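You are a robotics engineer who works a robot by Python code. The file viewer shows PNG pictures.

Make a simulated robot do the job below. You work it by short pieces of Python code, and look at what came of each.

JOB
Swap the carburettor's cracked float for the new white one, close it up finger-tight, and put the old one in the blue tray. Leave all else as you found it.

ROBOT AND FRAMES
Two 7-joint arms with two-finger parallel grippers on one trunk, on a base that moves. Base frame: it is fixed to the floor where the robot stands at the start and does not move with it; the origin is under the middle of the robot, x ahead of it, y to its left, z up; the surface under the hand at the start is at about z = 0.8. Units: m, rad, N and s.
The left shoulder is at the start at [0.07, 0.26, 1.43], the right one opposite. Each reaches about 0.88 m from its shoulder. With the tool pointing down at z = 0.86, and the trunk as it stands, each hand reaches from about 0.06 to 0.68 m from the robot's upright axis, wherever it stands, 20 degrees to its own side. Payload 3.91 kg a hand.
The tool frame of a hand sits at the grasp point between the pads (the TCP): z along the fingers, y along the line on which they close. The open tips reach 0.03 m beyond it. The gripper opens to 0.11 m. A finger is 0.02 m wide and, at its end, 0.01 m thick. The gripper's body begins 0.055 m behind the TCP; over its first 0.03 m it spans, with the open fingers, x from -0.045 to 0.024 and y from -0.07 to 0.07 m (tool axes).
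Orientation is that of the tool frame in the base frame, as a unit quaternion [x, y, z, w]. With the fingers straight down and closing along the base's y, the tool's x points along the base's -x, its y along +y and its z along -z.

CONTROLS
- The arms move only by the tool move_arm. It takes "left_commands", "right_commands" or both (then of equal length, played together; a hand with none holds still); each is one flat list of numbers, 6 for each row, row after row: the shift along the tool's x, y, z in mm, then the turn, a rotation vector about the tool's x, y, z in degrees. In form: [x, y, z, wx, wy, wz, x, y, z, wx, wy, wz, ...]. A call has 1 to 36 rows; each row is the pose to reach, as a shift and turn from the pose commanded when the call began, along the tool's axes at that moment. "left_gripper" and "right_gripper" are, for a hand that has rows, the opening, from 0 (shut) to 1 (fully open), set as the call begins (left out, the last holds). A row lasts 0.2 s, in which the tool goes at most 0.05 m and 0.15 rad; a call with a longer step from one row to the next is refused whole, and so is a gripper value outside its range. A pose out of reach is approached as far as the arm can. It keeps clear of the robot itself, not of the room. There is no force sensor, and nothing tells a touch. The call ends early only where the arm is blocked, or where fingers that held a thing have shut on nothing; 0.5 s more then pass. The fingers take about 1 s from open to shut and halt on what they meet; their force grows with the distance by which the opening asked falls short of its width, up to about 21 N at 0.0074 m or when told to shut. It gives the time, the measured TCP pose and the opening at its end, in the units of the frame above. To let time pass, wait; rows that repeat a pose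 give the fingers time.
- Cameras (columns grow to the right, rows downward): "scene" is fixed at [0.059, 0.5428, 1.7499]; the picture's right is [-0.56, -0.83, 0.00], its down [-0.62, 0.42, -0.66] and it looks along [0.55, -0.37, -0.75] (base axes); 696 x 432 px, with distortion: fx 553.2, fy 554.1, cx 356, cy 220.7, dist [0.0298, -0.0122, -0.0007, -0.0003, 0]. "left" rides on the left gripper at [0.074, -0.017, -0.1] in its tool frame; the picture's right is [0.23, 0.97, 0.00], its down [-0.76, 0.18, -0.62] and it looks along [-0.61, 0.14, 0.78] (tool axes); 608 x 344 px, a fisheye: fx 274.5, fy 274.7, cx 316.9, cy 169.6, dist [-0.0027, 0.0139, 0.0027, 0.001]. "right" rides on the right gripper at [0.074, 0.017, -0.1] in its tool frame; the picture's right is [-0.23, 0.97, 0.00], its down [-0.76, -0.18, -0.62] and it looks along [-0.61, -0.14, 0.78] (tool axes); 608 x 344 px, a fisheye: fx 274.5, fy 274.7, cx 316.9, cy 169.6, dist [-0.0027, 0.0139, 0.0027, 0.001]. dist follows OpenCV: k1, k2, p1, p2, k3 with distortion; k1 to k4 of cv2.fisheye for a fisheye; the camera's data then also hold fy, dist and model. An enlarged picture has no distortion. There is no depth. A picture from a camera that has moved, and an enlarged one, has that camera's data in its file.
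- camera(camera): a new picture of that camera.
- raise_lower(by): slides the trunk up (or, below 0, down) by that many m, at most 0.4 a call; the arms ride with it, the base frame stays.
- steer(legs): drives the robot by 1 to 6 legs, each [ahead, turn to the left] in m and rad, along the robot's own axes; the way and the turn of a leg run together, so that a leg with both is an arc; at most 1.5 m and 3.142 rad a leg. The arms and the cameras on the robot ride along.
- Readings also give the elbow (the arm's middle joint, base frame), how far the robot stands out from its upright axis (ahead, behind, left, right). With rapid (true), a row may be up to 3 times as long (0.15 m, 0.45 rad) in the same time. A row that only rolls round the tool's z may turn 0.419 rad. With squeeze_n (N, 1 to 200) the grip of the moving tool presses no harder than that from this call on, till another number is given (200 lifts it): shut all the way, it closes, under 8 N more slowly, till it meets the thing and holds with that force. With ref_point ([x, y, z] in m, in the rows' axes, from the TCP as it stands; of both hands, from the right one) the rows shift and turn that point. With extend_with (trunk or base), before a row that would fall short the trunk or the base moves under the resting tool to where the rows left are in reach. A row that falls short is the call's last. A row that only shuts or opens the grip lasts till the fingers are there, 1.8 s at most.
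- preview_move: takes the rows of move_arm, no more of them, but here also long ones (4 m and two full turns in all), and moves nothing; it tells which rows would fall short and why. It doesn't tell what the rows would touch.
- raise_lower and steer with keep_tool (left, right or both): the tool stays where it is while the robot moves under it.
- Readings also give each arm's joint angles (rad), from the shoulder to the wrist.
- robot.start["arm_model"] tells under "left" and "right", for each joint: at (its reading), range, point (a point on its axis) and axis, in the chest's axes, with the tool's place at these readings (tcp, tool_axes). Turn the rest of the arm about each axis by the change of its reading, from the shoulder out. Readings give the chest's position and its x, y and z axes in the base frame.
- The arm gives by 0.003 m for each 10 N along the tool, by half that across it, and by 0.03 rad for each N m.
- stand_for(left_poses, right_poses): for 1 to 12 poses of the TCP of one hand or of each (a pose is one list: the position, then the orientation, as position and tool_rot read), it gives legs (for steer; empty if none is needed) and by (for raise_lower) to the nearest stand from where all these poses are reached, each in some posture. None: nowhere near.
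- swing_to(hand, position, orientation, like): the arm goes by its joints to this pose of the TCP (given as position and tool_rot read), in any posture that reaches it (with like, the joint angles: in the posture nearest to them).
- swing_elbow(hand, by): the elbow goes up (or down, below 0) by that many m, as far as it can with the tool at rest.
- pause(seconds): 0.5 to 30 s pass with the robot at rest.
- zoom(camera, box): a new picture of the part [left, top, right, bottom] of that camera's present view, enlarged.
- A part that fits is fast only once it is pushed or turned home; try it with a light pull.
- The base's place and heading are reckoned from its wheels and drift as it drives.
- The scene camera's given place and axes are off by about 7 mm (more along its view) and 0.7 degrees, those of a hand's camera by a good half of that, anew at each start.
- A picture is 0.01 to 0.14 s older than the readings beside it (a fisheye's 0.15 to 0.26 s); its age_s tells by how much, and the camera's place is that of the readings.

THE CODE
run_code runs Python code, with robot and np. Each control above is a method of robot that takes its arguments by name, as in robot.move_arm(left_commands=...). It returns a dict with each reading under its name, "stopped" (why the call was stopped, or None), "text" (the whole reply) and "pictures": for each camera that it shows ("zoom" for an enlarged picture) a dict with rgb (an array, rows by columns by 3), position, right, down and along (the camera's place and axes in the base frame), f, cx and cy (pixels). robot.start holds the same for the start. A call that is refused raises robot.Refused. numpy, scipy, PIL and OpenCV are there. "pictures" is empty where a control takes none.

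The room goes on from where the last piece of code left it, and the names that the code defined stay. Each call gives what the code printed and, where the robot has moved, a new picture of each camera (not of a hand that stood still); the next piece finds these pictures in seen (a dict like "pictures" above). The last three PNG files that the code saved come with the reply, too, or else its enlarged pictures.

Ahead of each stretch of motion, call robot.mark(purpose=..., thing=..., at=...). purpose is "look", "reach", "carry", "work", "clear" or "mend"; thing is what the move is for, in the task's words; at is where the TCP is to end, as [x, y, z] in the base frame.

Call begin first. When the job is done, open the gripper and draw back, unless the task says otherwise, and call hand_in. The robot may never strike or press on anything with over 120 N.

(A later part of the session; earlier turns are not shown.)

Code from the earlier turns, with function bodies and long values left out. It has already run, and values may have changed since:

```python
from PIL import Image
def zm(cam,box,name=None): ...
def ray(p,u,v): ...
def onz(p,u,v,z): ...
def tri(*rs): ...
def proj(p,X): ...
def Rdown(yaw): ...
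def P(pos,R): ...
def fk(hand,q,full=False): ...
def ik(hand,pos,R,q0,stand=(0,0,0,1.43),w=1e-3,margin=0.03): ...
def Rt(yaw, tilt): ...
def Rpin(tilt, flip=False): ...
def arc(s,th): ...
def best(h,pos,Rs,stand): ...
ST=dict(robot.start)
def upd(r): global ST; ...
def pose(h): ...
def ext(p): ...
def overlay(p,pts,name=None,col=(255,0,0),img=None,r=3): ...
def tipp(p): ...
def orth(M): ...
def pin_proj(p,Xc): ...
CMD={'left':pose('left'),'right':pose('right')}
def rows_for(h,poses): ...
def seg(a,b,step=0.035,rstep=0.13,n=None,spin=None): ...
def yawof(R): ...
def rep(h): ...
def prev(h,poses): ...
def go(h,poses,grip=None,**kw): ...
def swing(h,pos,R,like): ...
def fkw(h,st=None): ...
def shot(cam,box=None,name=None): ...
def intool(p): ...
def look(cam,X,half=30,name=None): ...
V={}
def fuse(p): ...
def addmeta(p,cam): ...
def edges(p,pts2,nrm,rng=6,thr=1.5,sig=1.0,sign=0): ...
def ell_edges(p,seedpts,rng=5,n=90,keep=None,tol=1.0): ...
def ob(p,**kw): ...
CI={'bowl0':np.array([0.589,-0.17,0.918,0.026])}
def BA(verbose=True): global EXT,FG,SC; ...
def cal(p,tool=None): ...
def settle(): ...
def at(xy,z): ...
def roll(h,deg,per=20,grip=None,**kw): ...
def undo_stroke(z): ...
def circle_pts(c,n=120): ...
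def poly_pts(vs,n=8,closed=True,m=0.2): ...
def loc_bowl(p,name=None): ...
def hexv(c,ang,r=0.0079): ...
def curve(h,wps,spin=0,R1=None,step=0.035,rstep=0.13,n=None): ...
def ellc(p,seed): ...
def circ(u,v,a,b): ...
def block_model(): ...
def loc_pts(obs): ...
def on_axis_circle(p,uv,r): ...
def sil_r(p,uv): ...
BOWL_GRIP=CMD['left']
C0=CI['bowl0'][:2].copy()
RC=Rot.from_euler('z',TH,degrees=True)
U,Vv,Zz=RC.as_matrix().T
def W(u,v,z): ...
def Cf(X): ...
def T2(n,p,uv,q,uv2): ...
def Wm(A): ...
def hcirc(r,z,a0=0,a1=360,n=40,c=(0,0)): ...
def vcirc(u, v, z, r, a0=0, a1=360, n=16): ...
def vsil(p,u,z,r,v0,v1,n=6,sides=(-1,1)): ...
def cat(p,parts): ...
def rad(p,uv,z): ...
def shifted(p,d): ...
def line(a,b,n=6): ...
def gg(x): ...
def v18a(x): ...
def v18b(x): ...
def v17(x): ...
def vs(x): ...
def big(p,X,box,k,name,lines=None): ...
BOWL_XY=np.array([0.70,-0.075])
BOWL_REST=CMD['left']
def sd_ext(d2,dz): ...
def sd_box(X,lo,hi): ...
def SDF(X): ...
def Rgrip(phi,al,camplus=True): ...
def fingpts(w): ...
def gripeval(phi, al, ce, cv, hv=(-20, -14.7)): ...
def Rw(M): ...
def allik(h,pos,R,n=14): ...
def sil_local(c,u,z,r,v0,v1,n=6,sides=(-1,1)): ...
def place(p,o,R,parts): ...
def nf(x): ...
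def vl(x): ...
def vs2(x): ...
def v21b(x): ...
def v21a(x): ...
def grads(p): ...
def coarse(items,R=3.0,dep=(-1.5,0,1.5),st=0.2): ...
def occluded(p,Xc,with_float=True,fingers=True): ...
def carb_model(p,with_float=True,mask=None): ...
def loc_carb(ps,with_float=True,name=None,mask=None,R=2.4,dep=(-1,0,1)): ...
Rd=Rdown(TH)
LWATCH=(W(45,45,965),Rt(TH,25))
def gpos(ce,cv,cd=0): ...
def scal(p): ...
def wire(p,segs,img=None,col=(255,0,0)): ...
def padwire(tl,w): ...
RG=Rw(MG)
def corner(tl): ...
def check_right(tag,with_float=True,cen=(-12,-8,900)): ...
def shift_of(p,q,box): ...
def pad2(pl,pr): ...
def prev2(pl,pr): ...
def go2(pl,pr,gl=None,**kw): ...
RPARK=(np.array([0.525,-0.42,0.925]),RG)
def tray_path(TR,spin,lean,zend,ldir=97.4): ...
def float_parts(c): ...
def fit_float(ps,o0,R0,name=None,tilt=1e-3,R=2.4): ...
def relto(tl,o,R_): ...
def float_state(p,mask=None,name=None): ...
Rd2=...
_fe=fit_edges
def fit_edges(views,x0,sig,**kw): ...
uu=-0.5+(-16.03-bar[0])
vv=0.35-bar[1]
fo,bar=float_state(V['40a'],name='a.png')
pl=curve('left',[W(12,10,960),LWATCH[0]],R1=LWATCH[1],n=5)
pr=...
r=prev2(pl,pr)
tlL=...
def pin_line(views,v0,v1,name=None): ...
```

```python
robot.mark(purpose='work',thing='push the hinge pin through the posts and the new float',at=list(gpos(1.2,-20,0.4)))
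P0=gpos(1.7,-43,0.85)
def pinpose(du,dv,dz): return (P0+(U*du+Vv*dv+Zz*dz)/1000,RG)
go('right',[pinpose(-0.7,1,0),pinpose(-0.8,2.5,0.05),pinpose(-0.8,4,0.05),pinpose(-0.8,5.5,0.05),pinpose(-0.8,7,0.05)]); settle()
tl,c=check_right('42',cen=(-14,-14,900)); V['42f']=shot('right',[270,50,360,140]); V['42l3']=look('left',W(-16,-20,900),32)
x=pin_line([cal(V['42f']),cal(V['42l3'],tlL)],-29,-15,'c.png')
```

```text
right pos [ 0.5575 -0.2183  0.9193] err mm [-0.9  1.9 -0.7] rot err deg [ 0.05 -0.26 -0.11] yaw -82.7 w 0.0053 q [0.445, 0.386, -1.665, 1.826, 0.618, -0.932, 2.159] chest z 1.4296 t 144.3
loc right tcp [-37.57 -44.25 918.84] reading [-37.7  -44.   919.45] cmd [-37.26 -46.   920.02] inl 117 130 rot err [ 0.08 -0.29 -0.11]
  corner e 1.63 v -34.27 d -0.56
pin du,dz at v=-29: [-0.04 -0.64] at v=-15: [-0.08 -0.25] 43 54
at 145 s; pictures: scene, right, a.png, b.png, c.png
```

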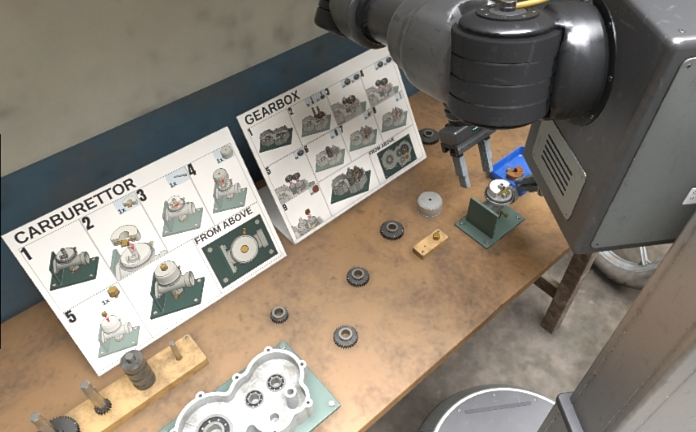

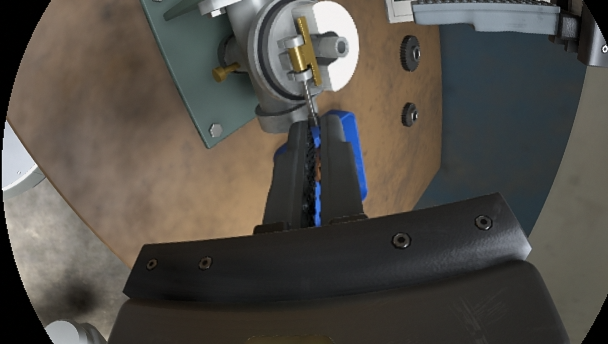

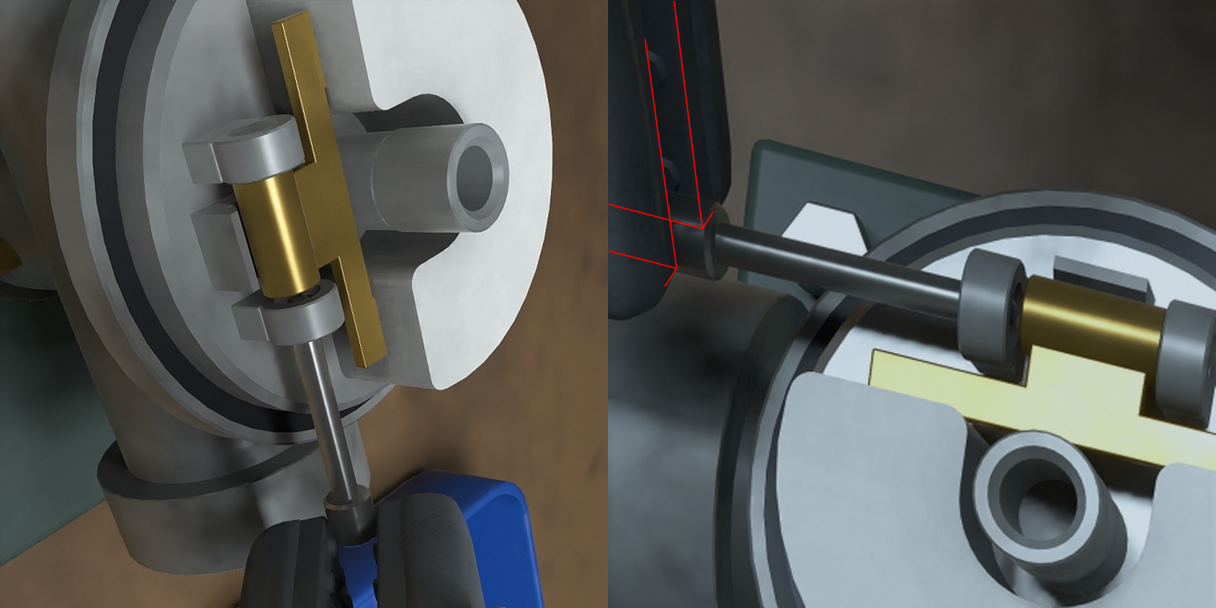

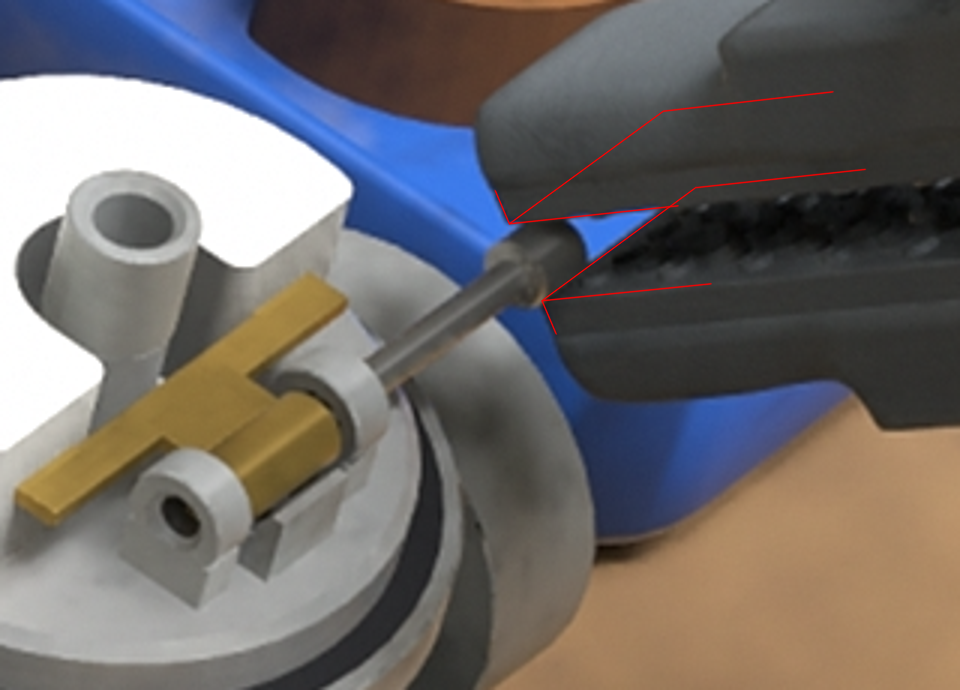

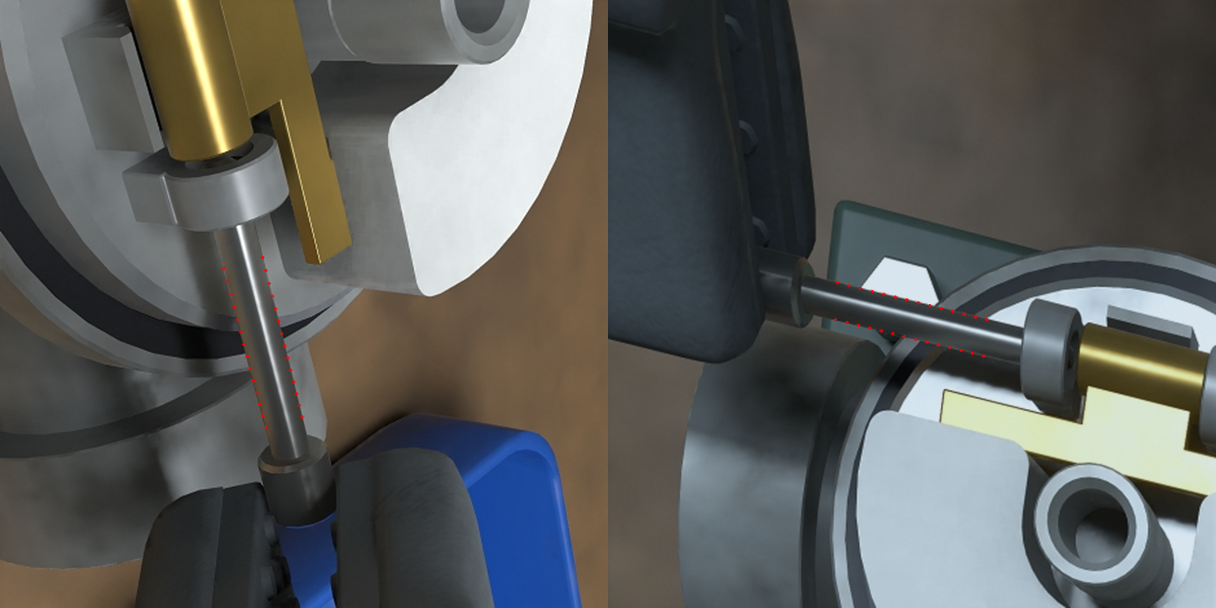

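```python
go('right',[pinpose(-0.75,8,0.55),pinpose(-0.7,9.5,0.65),pinpose(-0.7,11.5,0.65),pinpose(-0.7,13.5,0.65),pinpose(-0.7,15.5,0.65),pinpose(-0.7,17,0.65)]); settle()
tl,c=check_right('43'); V['43f']=shot('right',[270,50,360,140]); V['43l3']=look('left',W(-16,-12,900),32)
x=pin_line([cal(V['43f']),cal(V['43l3'],tlL)],-20.5,-14,'c.png')
```

```text
right pos [ 0.5575 -0.2097  0.9192] err mm [ 0.3  0.6 -1.4] rot err deg [-0.02 -0.12  0.05] yaw -82.6 w 0.0053 q [0.45, 0.365, -1.691, 1.824, 0.656, -0.948, 2.142] chest z 1.4295 t 146.2
loc right tcp [-37.69 -35.03 919.92] reading [-37.3  -34.66 919.52] cmd [-37.16 -36.   920.62] inl 132 143 rot err [-0.02 -0.16  0.02]
  corner e 0.83 v -25.03 d 0.07
pin du,dz at v=-20.5: [-0.04  0.11] at v=-14: [0.14 0.07] 47 55
at 147 s; pictures: scene, right, a.png, b.png, c.png
```

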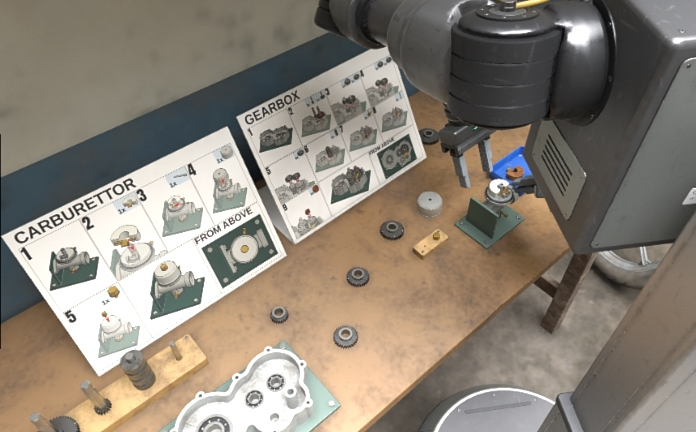

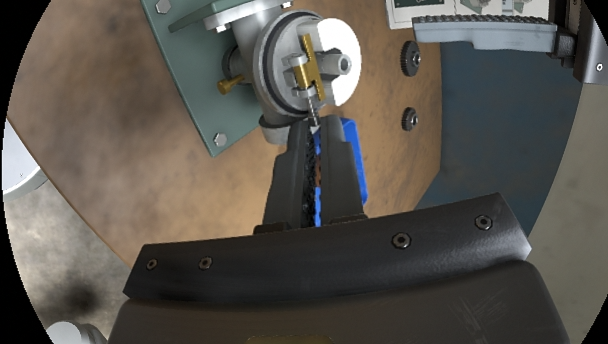

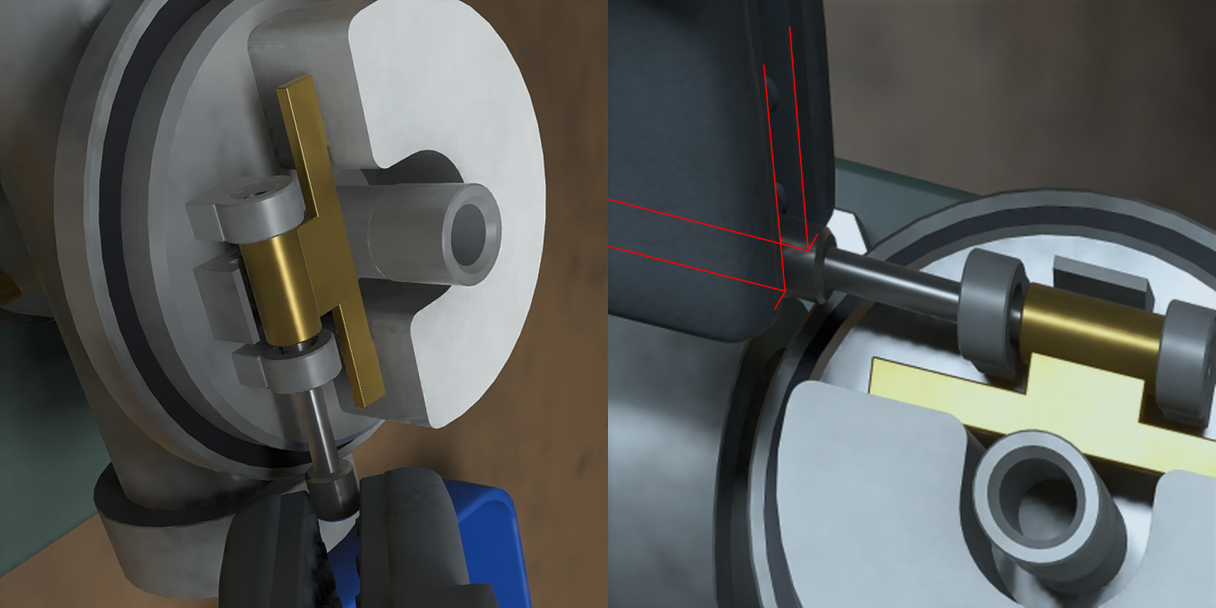

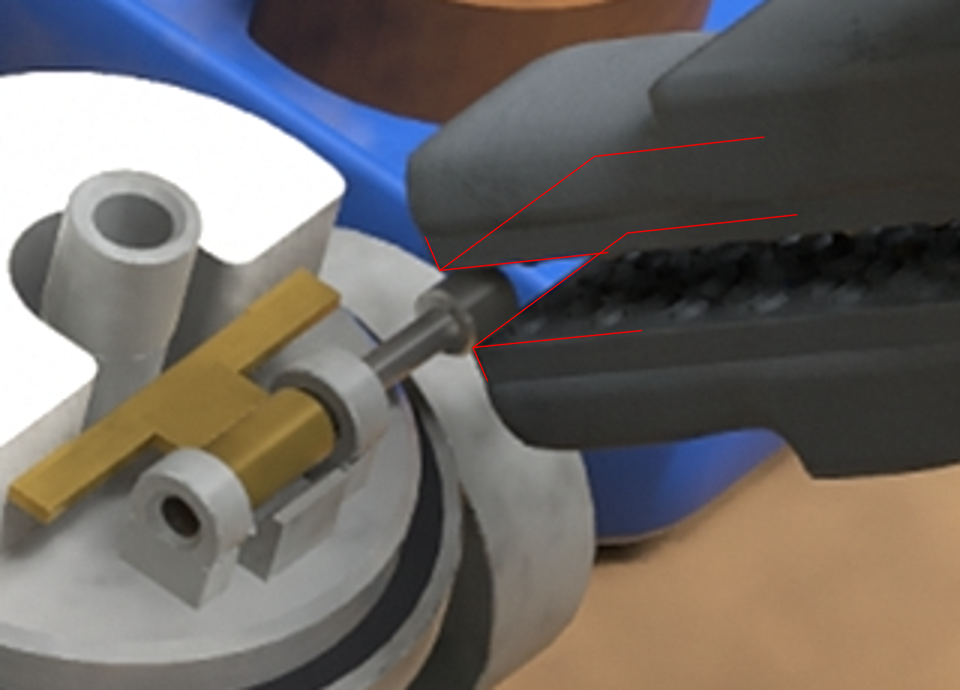

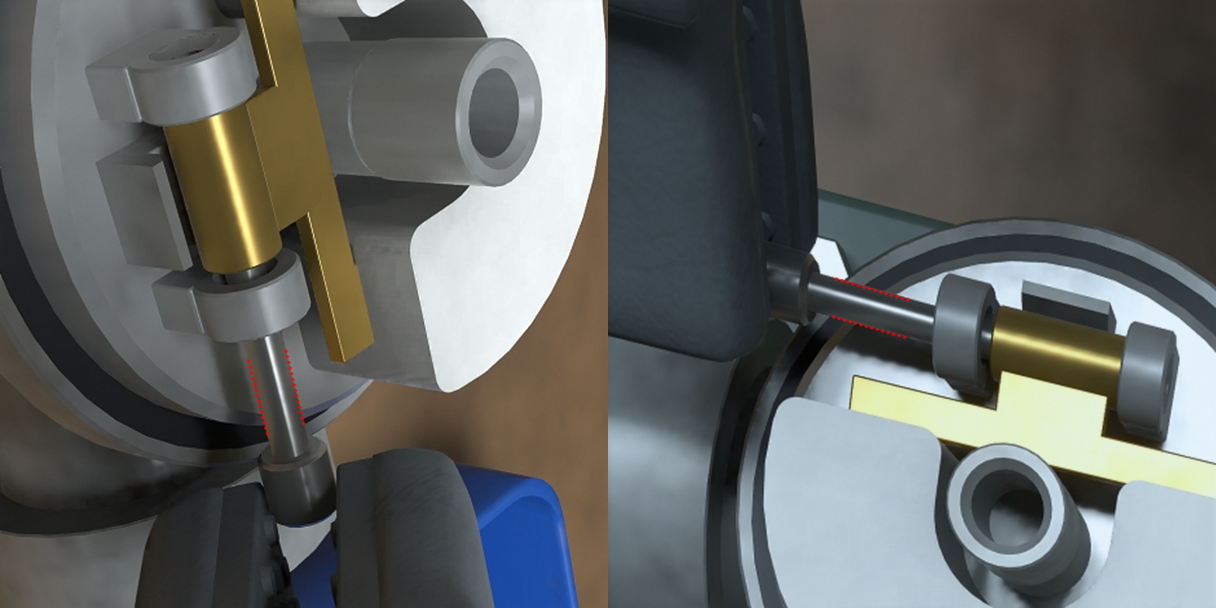

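```python
go('right',[pinpose(-0.8,dv,0.6) for dv in (18.5,20,21.3,22.6,24,25.3)]); settle()
tl,c=check_right('44'); V['44f']=shot('right',[270,50,360,140],'c.png')
```

```text
right pos [ 0.5549 -0.2004  0.9198] err mm [-1.2  1.6 -0.8] rot err deg [-0.01 -0.26  0.04] yaw -82.6 w 0.0053 q [0.44, 0.346, -1.7, 1.817, 0.691, -0.953, 2.112] chest z 1.4295 t 148.3
loc right tcp [-38.03 -26.48 919.92] reading [-37.9  -26.73 919.93] cmd [-37.26 -27.7  920.57] inl 106 116 rot err [-0.04 -0.23 -0.02]
  corner e 0.57 v -16.50 d -0.12
at 149 s; pictures: scene, right, a.png, b.png, c.png
```

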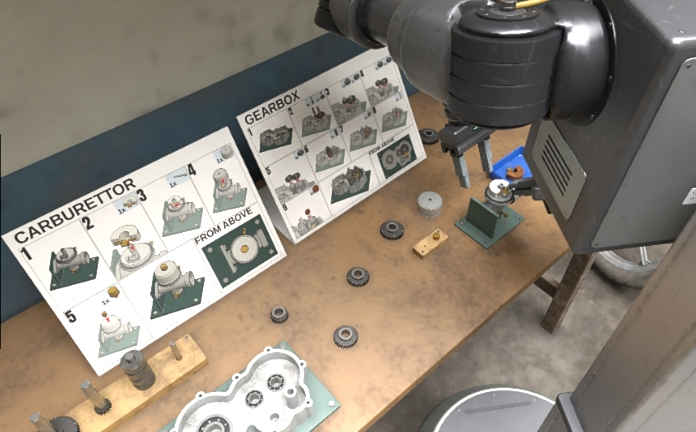

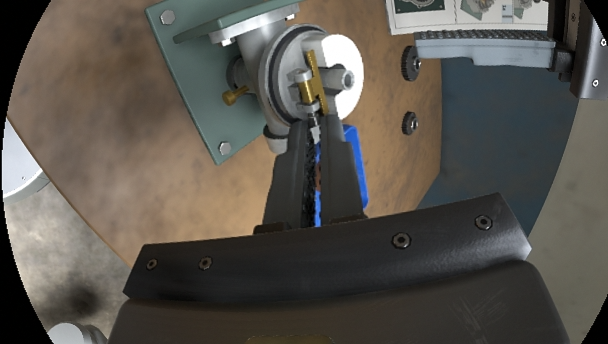

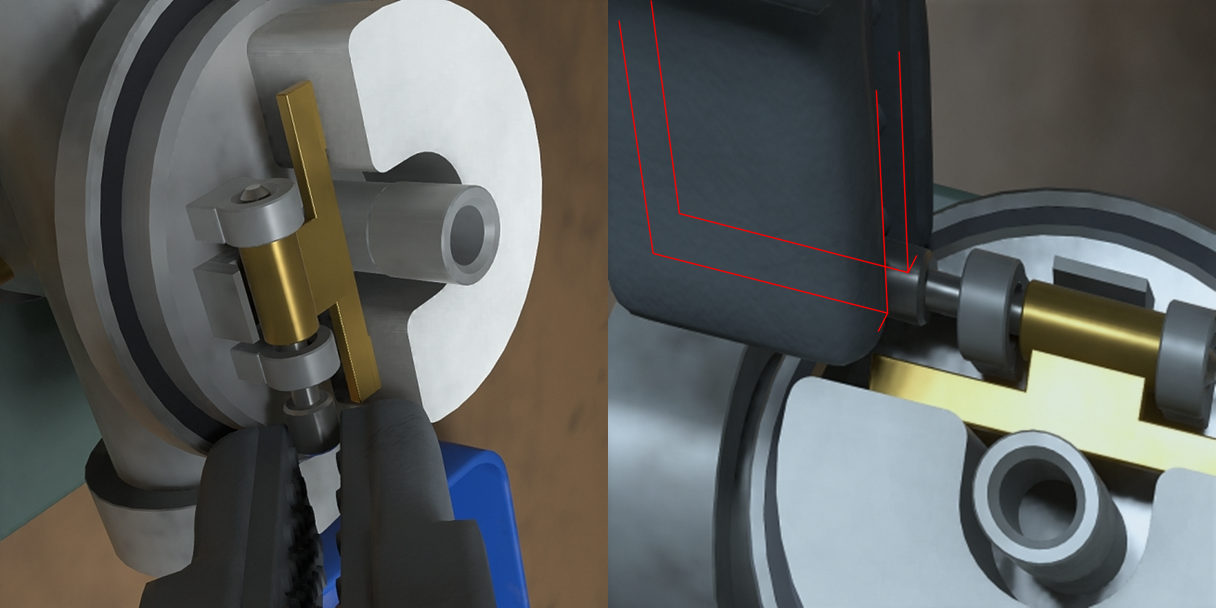

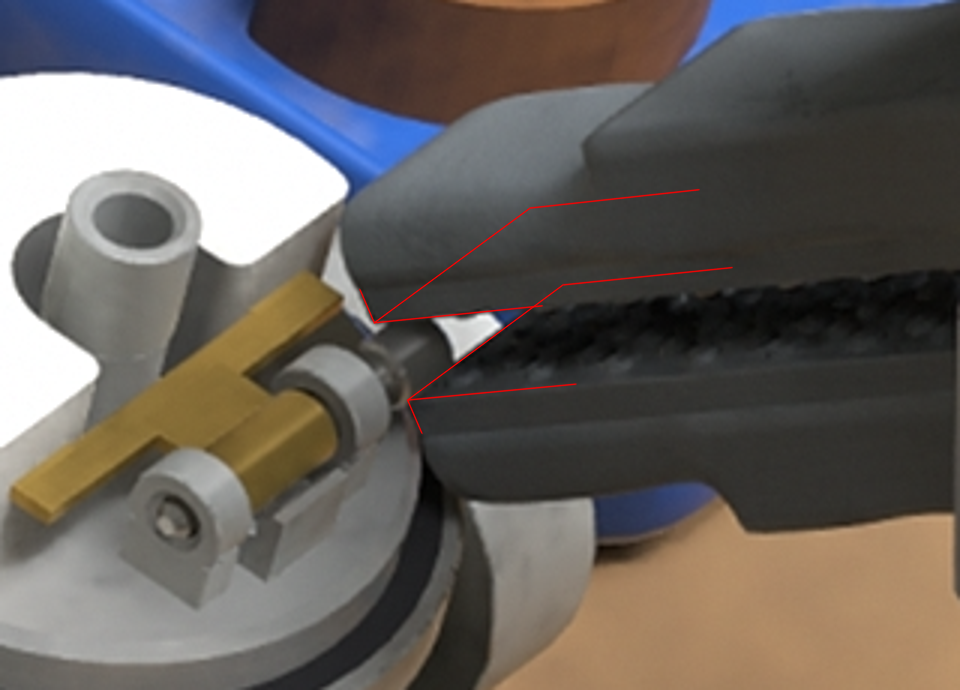

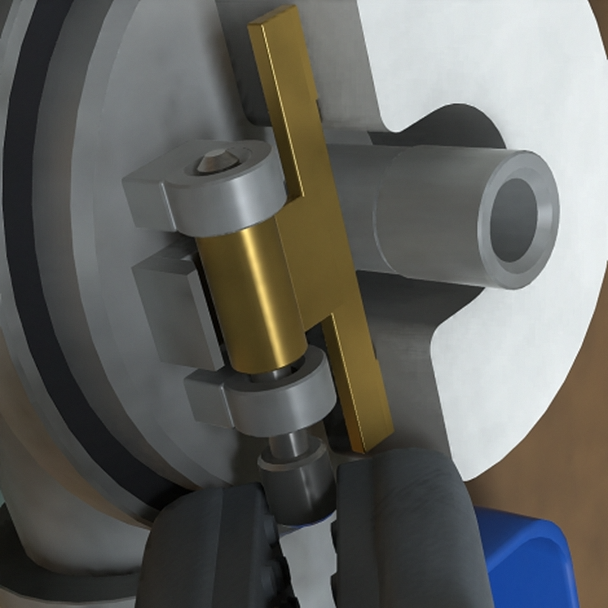

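```python
go('right',[CMD['right']],grip=0.0125)
go('right',[(gpos(1.0,-22,1.0),RG),(gpos(1.4,-25,1.6),RG)])
go('right',[(gpos(1.6,-25,2.8),RG)],grip=0)
robot.mark(purpose='work',thing='press the hinge pin home',at=list(gpos(1.6,-16.6,2.8)))
go('right',[(gpos(1.6,v_,2.8),RG) for v_ in (-23,-21.3,-20,-18.7,-17.5,-16.6)]); settle()
tl,c=check_right('45'); V['45f']=shot('right',[270,50,360,140],'c.png')
```

```text
right pos [ 0.555  -0.2004  0.9196] err mm [-1.1  1.6 -1. ] rot err deg [-0.02 -0.12  0.05] yaw -82.6 w 0.012 q [0.44, 0.346, -1.698, 1.817, 0.688, -0.953, 2.114] chest z 1.4295 t 149.6
right pos [ 0.5575 -0.2089  0.9191] err mm [-0.6  0.2 -1.6] rot err deg [-0.02 -0.12  0.05] yaw -82.6 w 0.012 q [0.443, 0.361, -1.686, 1.82, 0.66, -0.948, 2.133] chest z 1.4295 t 150.5
right pos [ 0.559  -0.2077  0.9212] err mm [-0.   1.3 -0.3] rot err deg [-0.02 -0.12  0.05] yaw -82.6 w 0.0 q [0.445, 0.36, -1.681, 1.824, 0.654, -0.951, 2.135] chest z 1.4295 t 151.4
right pos [ 0.5574 -0.2009  0.9213] err mm [-0.5 -0.2 -0.2] rot err deg [-0.01 -0.26  0.04] yaw -82.6 w 0.0 q [0.436, 0.342, -1.689, 1.819, 0.689, -0.96, 2.101] chest z 1.43 t 152.9
loc right tcp [-36.48 -26.24 921.43] reading [-36.47 -26.07 921.73] cmd [-35.23 -26.6  921.48] inl 109 125 rot err [-0.01 -0.19 -0.04]
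  corner e 0.72 v -16.26 d 2.03
at 153 s; pictures: scene, right, a.png, b.png, c.png
```

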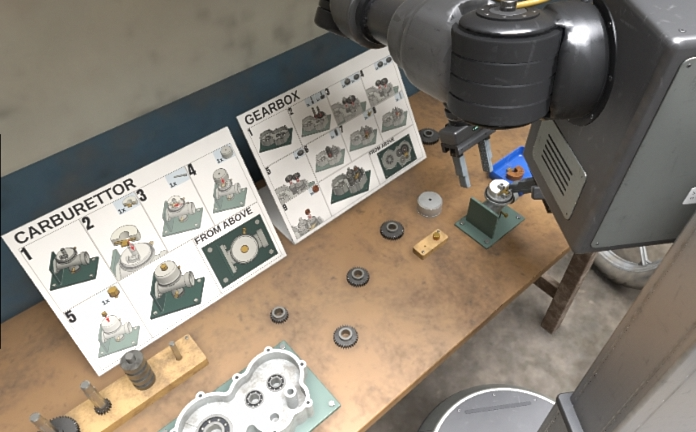

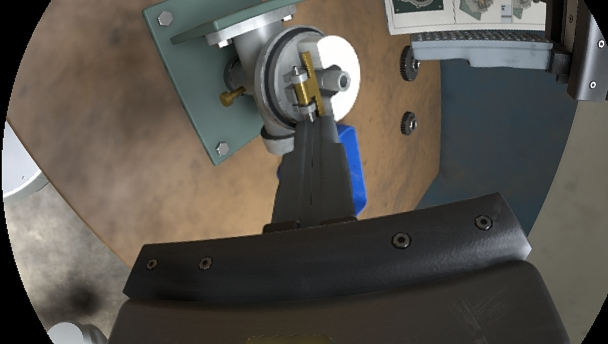

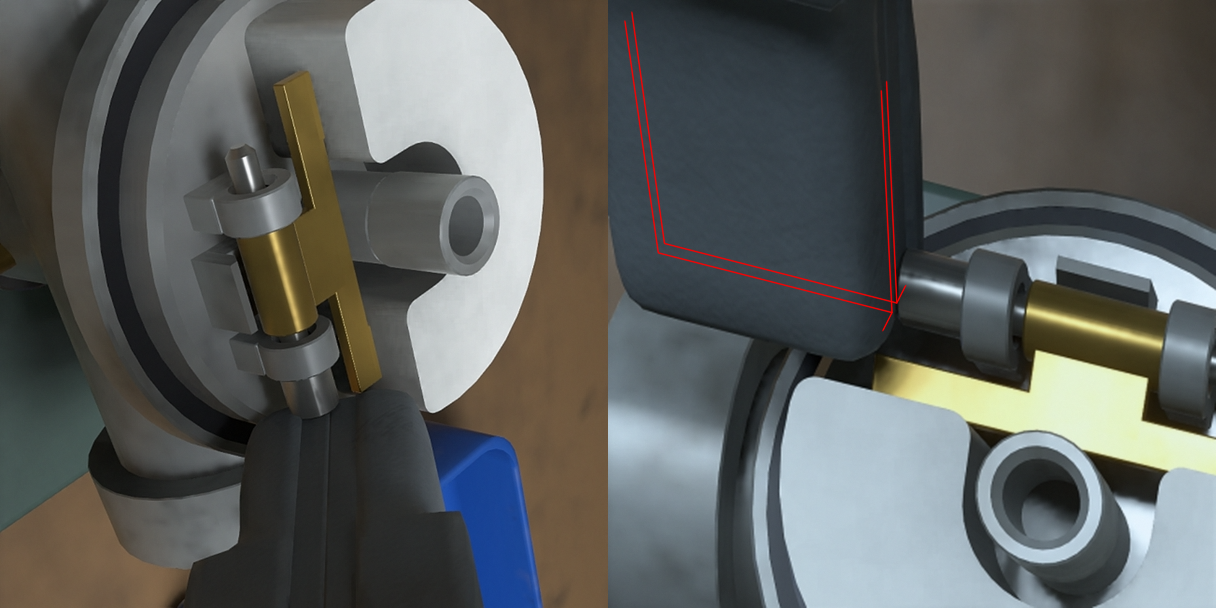

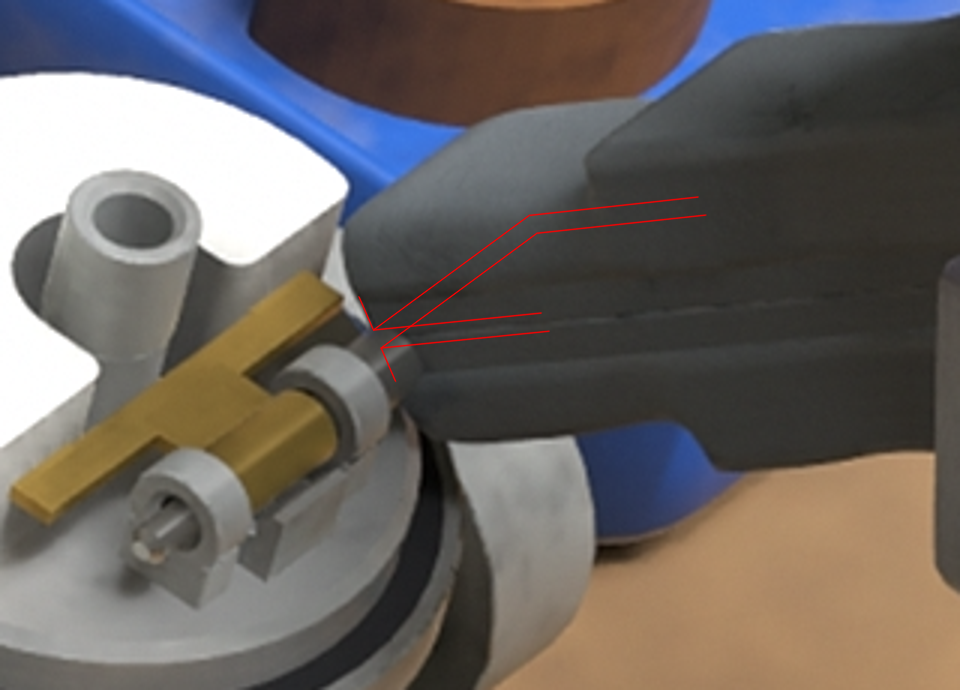

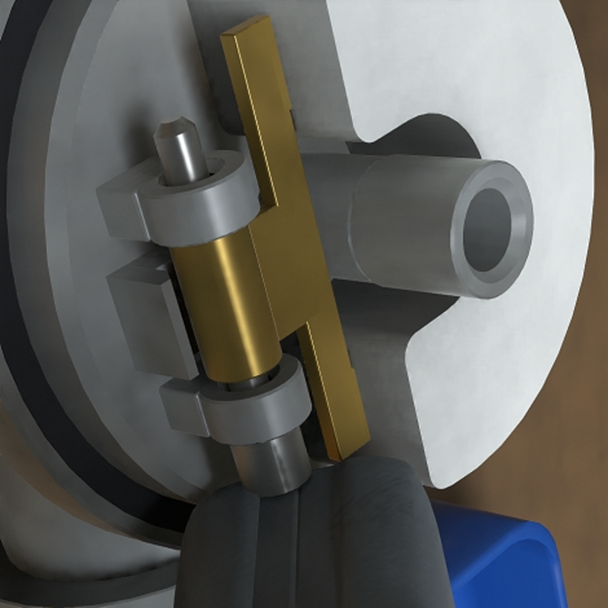

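```python
robot.mark(purpose='clear',thing='float hinge pin',at=list(gpos(-4,-40,3)))
go('right',[(gpos(1.0,-22,2.8),RG),(gpos(-4,-40,3),RG)])
V['46l']=look('left',W(-10,0,900),32,'a.png')
pr=curve('right',[gpos(-12,-110,3),RPARK[0]],n=7)
pl=curve('left',[[0.675,-0.09,0.935],at(BOWL_XY,0.875)],R1=BOWL_REST[1],n=7)
r=prev2(pl,pr)
if 'every row' in r['text']:
    robot.mark(purpose='reach',thing='float bowl',at=list(BOWL_REST[0]))
    go2(pl,pr,gl=0.076); settle()
    V['47a']=look('left',at(BOWL_XY,0.825),60,'b.png'); V['47s']=look('scene',[0.58,-0.1877,0.895],20)
    Image.fromarray(np.hstack([V['19t']['rgb'][40:380,150:550],V['47s']['rgb'][40:380,150:550]])).resize((1400,595),Image.BICUBIC).save('c.png')
```

```text
right pos [ 0.5561 -0.2245  0.9254] err mm [-0.8 -0.1  0. ] rot err deg [-0.06 -0.16 -0.07] yaw -82.7 w 0.0 q [0.457, 0.405, -1.677, 1.857, 0.627, -0.946, 2.159] chest z 1.4307 t 154.4
every row is in reach
left pos [ 0.6988 -0.0745  0.8757] err mm [-1.2  0.5  0.7] rot err deg [-0.04  0.11  0.03] yaw 45.0 w 0.0756 q [1.173, 0.365, -2.012, 1.478, -0.951, -0.318, -2.389] chest z 1.4309 t 156.3
right pos [ 0.5262 -0.4203  0.9243] err mm [ 1.2 -0.3 -0.7] rot err deg [ 0.09 -0.15 -0.  ] yaw -82.6 w 0.0 q [0.548, 0.857, -1.555, 1.883, 0.211, -0.592, 2.529] chest z 1.4309 t 156.3
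at 157 s; pictures: scene, right, left, a.png, b.png, c.png
```

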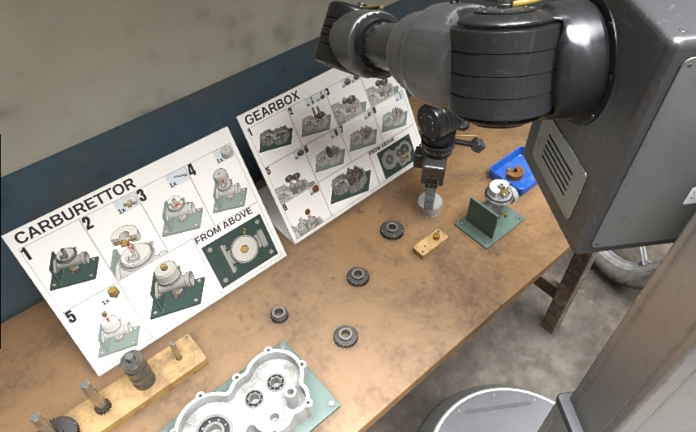

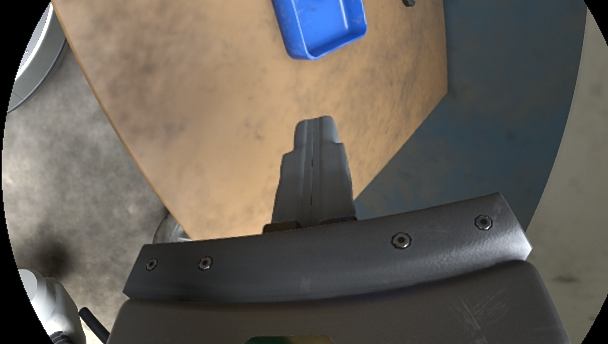

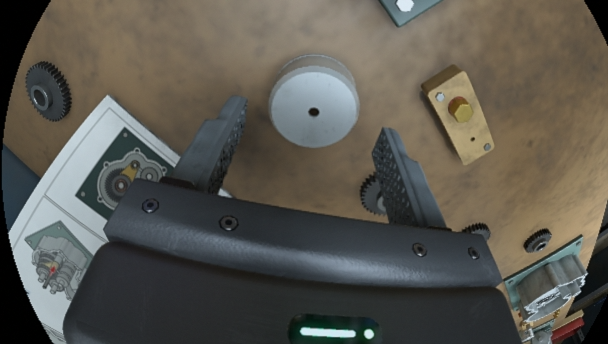

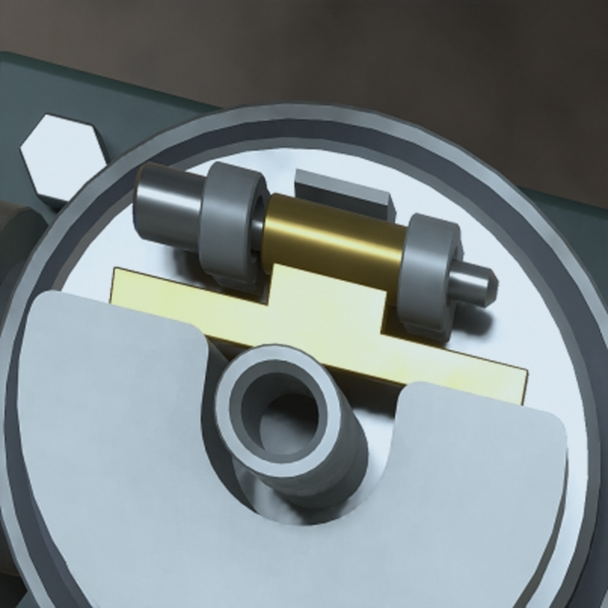

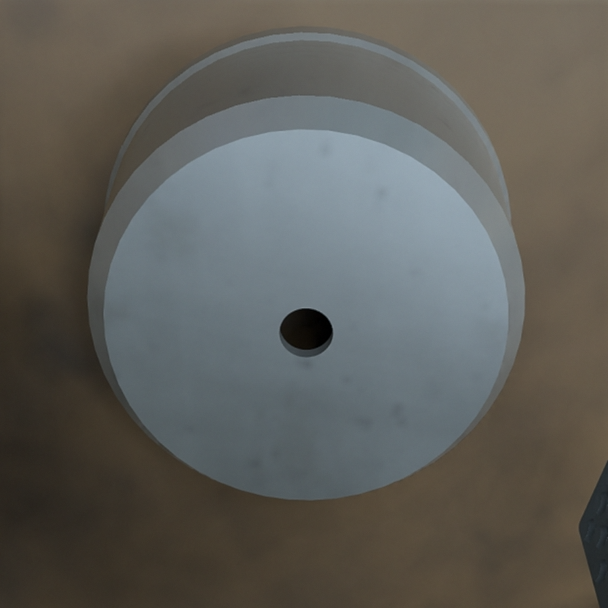

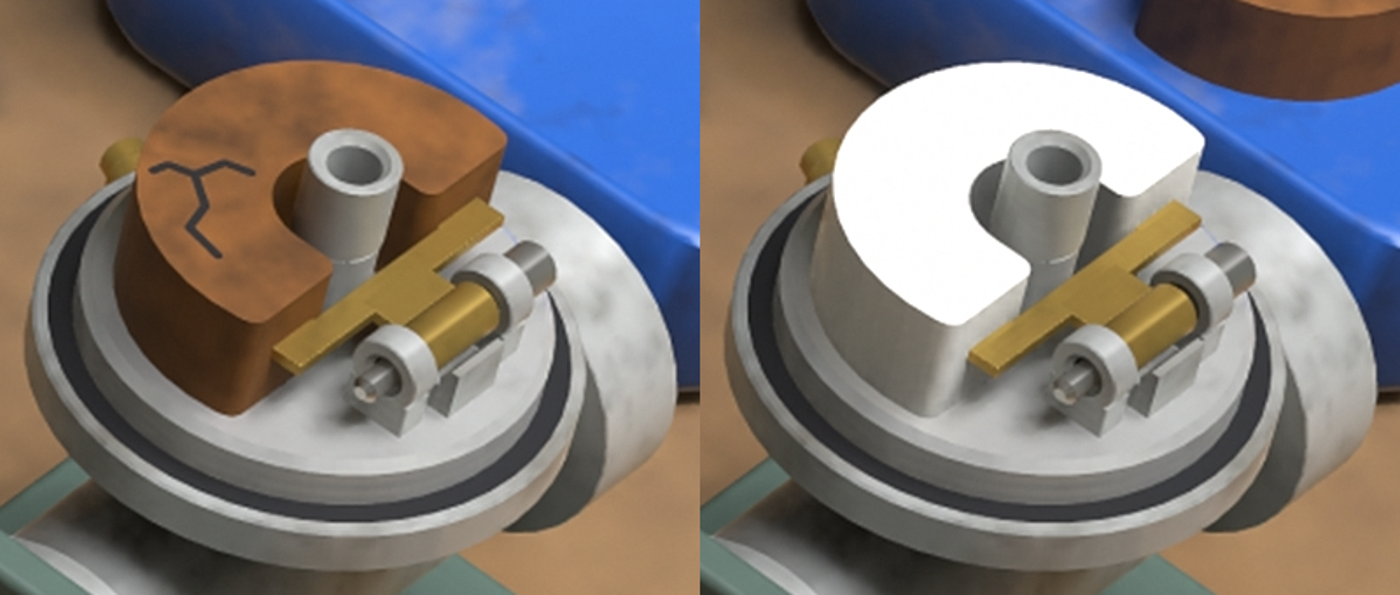

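```python
def fit_bowl(p,c0,name=None):
    def vf(x):
        c=c0+x/1000; X1,T1=circle_pts(np.r_[c,CI['bowl0'][3]],90); X2,T2=circle_pts(np.r_[c,0.00345],16); return p,np.r_[X1,X2],np.r_[T1,T2]
    d=coarse([vf(np.zeros(3))],R=2,dep=(-1,0,1)); x,k,n=fit_edges([vf],-d,[2,2,2],rngs=(5,3),name=name); print(' bowl fit',k,n); return c0+x/1000
tl=fuse(V['47a']); c=fit_bowl(cal(V['47a'],tl),at(BOWL_XY,0.8308)); print(c,tl[0])
t16=fuse(V['17a']); c16=fit_bowl(cal(V['17a'],t16),t16[0]-[0,0,0.0105]); print('first grip, in tool',t16[1].inv().apply(c16-t16[0])*1000)
go('left',seg(CMD['left'],(at(c,0.841),BOWL_REST[1]),n=3))
go('left',[CMD['left']],grip=0,squeeze_n=200)
if 0.055<ST['left_gripper_width']<0.059:
    robot.mark(purpose='carry',thing='float bowl back onto the carburettor',at=list(at(C0,0.9285)))
    path=[(at(CMD['left'][0],0.85),CMD['left'][1]),(at(CMD['left'][0],0.875),CMD['left'][1])]
    keep=CMD['left']; CMD['left']=path[-1]; path+=curve('left',[[0.682,-0.088,0.94],[0.635,-0.13,0.978],[0.597,-0.163,0.98],at(C0,0.968)],R1=BOWL_GRIP[1],step=0.033); CMD['left']=keep
    r=prev('left',path)
    if 'every row' in r['text']:
        go('left',path); settle()
        V['48a']=shot('left',[230,25,400,195]); V['48s']=look('scene',[0.58,-0.1877,0.91],26,'b.png')
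        tl=fuse(V['48a']); cb=fit_bowl(cal(V['48a'],tl),tl[0]-[0,0,0.0105],'a.png'); BIT=tl[1].inv().apply(cb-tl[0]); print('in tool',BIT*1000,Cf(cb))
```

```text
bowl fit 106 106
[ 0.6991 -0.0754  0.8304] [ 0.6997 -0.0747  0.876 ]
 bowl fit 85 86
first grip, in tool [ 0.6534 -0.1668 10.0051]
left pos [ 0.7003 -0.0759  0.8413] err mm [ 1.2 -0.5  0.3] rot err deg [-0.09  0.21 -0.08] yaw 44.9 w 0.0756 q [1.112, 0.328, -2.035, 1.353, -0.881, -0.298, -2.464] chest z 1.4309 t 157.8
left pos [ 0.7    -0.0763  0.8414] err mm [ 0.9 -0.9  0.4] rot err deg [-0.04  0.11 -0.08] yaw 44.9 w 0.0571 q [1.112, 0.326, -2.035, 1.353, -0.883, -0.298, -2.463] chest z 1.4309 t 158.9
every row is in reach
left pos [ 0.5896 -0.1703  0.9686] err mm [ 0.2 -0.5  0.6] rot err deg [ 0.09 -0.08 -0.1 ] yaw 97.7 w 0.0571 q [1.288, 0.098, -1.927, 1.742, -1.239, -0.344, -0.927] chest z 1.4289 t 161.5
 bowl fit 102 104
in tool [-0.0749 -0.1403 11.0062] [  0.18   0.21 957.72]
at 162 s; pictures: scene, left, b.png, a.png
```

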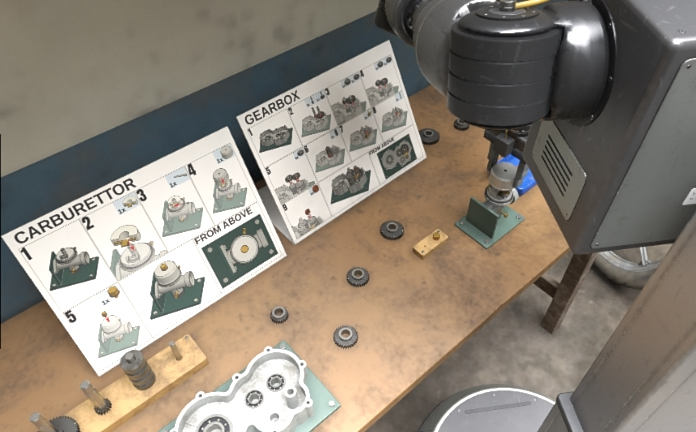

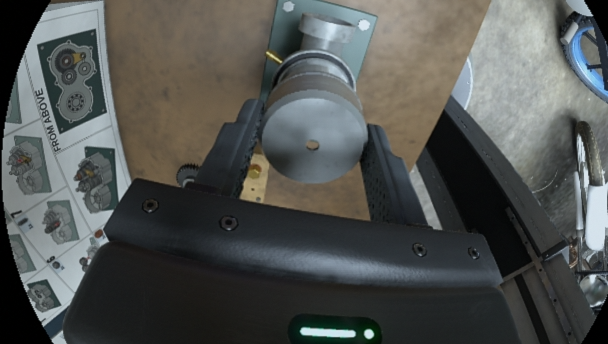

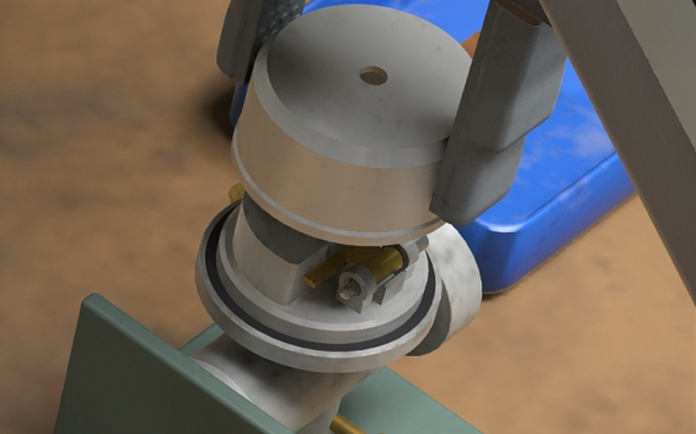

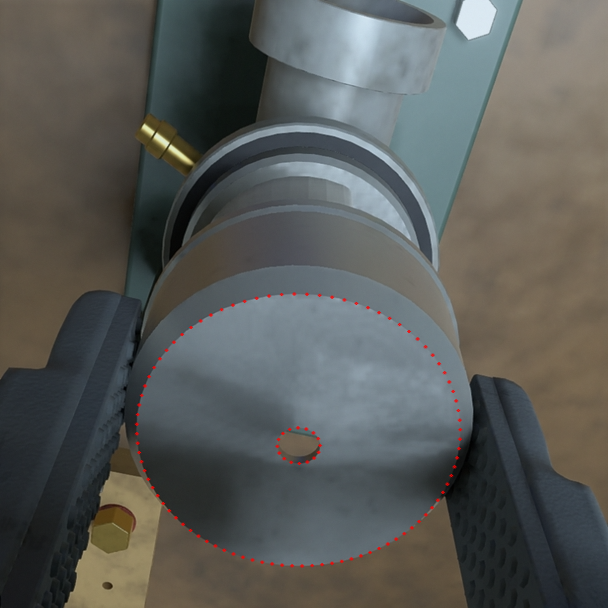

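```python
def loc_under_bowl(p,name=None):
    tp,tR=fuse(p); q=cal(p,(tp,tR)); cb=tp+tR.apply(BIT)
    parts=[hcirc(29.33,887.69,n=120),hcirc(26.47,887.69,n=90),hcirc(25.28,893.67,n=60)]; X=Wm(np.vstack([x for x,_ in parts])); T=RC.apply(np.vstack([t for _,t in parts]))
    ok=~occluded(q,np.vstack([x for x,_ in parts])); d=q['position']-X
    for z in np.linspace(cb[2]-0.0305,cb[2],8):
        Y=X+d*((z-X[:,2])/d[:,2])[:,None]; ok&=np.linalg.norm(Y[:,:2]-cb[:2],axis=1)>0.0305
    it=(q,X[ok],T[ok]); d0=coarse([it],R=1.6,dep=(0,)); x,k,n=fit_edges([lambda x:(shifted(q,x),it[1],it[2])],d0,[.5,.5,.5],rngs=(4,2.5),name=name)
    print('tcp',Cf(tp+x/1000),'reading',Cf(tp),'cmd',Cf(p['cp']),k,n,'bowl top',Cf(cb+x/1000)); return Cf(cb+x/1000)
cb=loc_under_bowl(V['48a'])
if np.hypot(*cb[:2])<1.8:
    tg=at(C0,0)-(U*cb[0]+Vv*cb[1])*0.0005
    go('left',seg(CMD['left'],(at(tg,0.938),CMD['left'][1]),n=5)); settle()
    V['49a']=shot('left',[235,40,395,200]); V['49s']=look('scene',[0.58,-0.1877,0.90],24,'b.png'); cb=loc_under_bowl(V['49a'],'a.png')
    print('scene',Cf(onz(scal(V['49s']),*proj(scal(V['49s']),fit_bowl(scal(V['49s']),W(*cb)))[0],cb[2]/1000)))
```

```text
tcp [ -0.55   0.32 968.36] reading [  0.03   0.14 968.73] cmd [  0.   0. 968.] 98 104 bowl top [ -0.39   0.39 957.36]
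left pos [ 0.5909 -0.1696  0.938 ] err mm [1.2 0.3 0. ] rot err deg [ 0.09 -0.08  0.23] yaw 98.0 w 0.0571 q [1.236, 0.093, -1.955, 1.662, -1.187, -0.372, -0.998] chest z 1.4289 t 163.4
tcp [  0.72   0.19 938.26] reading [  1.5    0.33 938.6 ] cmd [  0.19  -0.19 938.  ] 39 39 bowl top [  0.88   0.28 927.25]
 bowl fit 88 92
scene [  0.51   1.03 927.25]
at 164 s; pictures: scene, left, b.png, a.png
```

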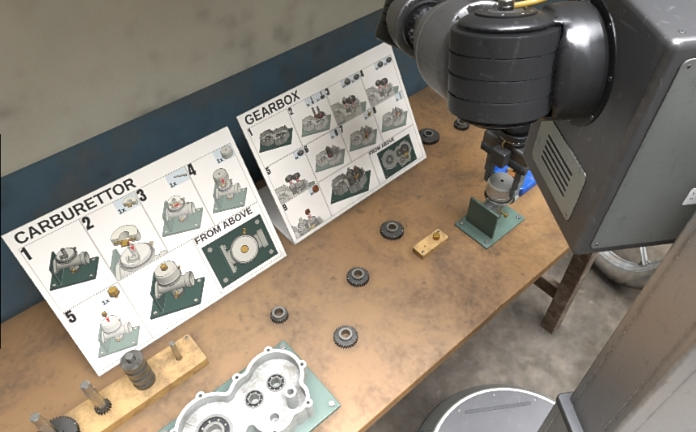

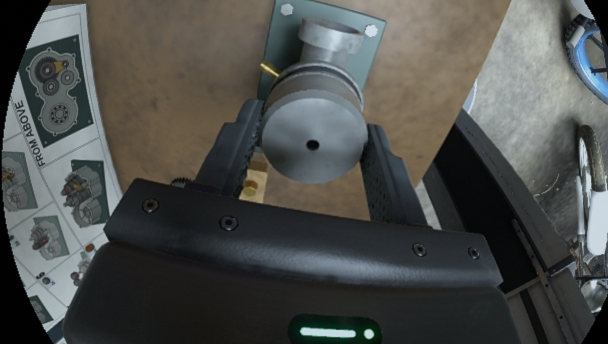

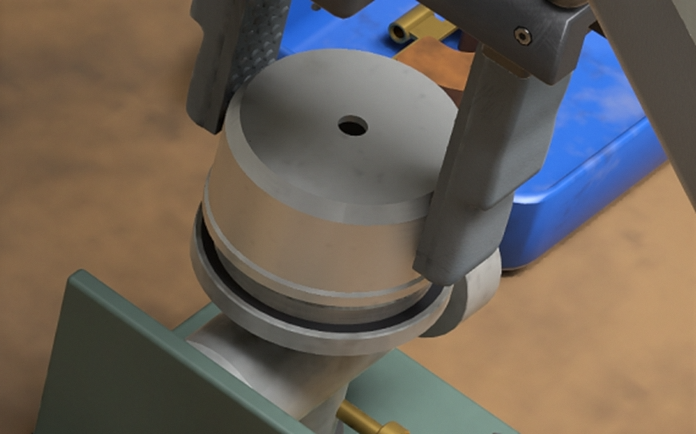

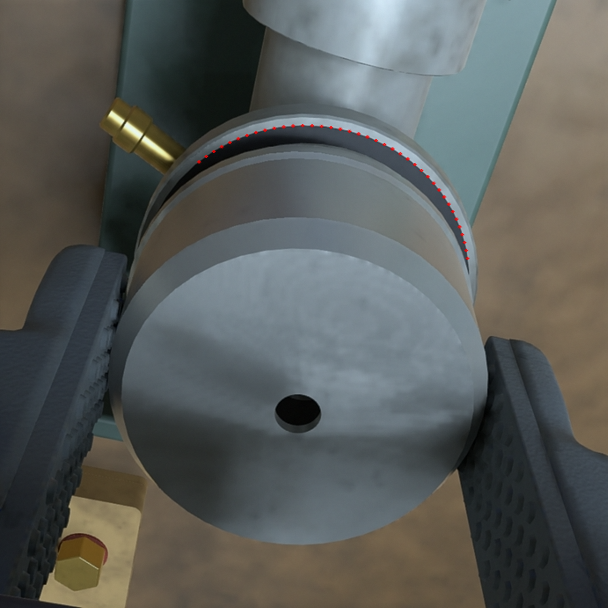

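```python
tg=CMD['left'][0]-(U*0.75+Vv*0.4)/1000
go('left',[(at(tg,z),CMD['left'][1]) for z in (0.9365,0.9345,0.9325,0.9305,0.929,0.9277)]); settle()
V['50a']=shot('left',[235,50,395,210]); V['50s']=look('scene',[0.585,-0.1877,0.935],30)
Image.fromarray(np.hstack([V['16a']['rgb'],V['50a']['rgb']])).save('a.png'); Image.fromarray(np.hstack([V['11s']['rgb'][:,150:550],V['50s']['rgb'][:,150:550]])).save('b.png')
print(Cf(fuse(V['50a'])[0]))
for k in ('11s','50s'): print(k,proj(cal(V[k]),fit_bowl(cal(V[k]),CI['bowl0'][:3])))
```

```text
left pos [ 0.5881 -0.1701  0.9298] err mm [-0.9  0.3  2.1] rot err deg [ 0.09 -0.08  0.23] yaw 98.0 w 0.0571 q [1.218, 0.087, -1.963, 1.635, -1.169, -0.377, -1.021] chest z 1.429 t 165.1
[ -0.89   0.11 929.34]
 bowl fit 95 99
11s [[337.7389 260.4899]]
 bowl fit 92 96
50s [[338.7567 260.0495]]
at 166 s; pictures: scene, left, a.png, b.png
```

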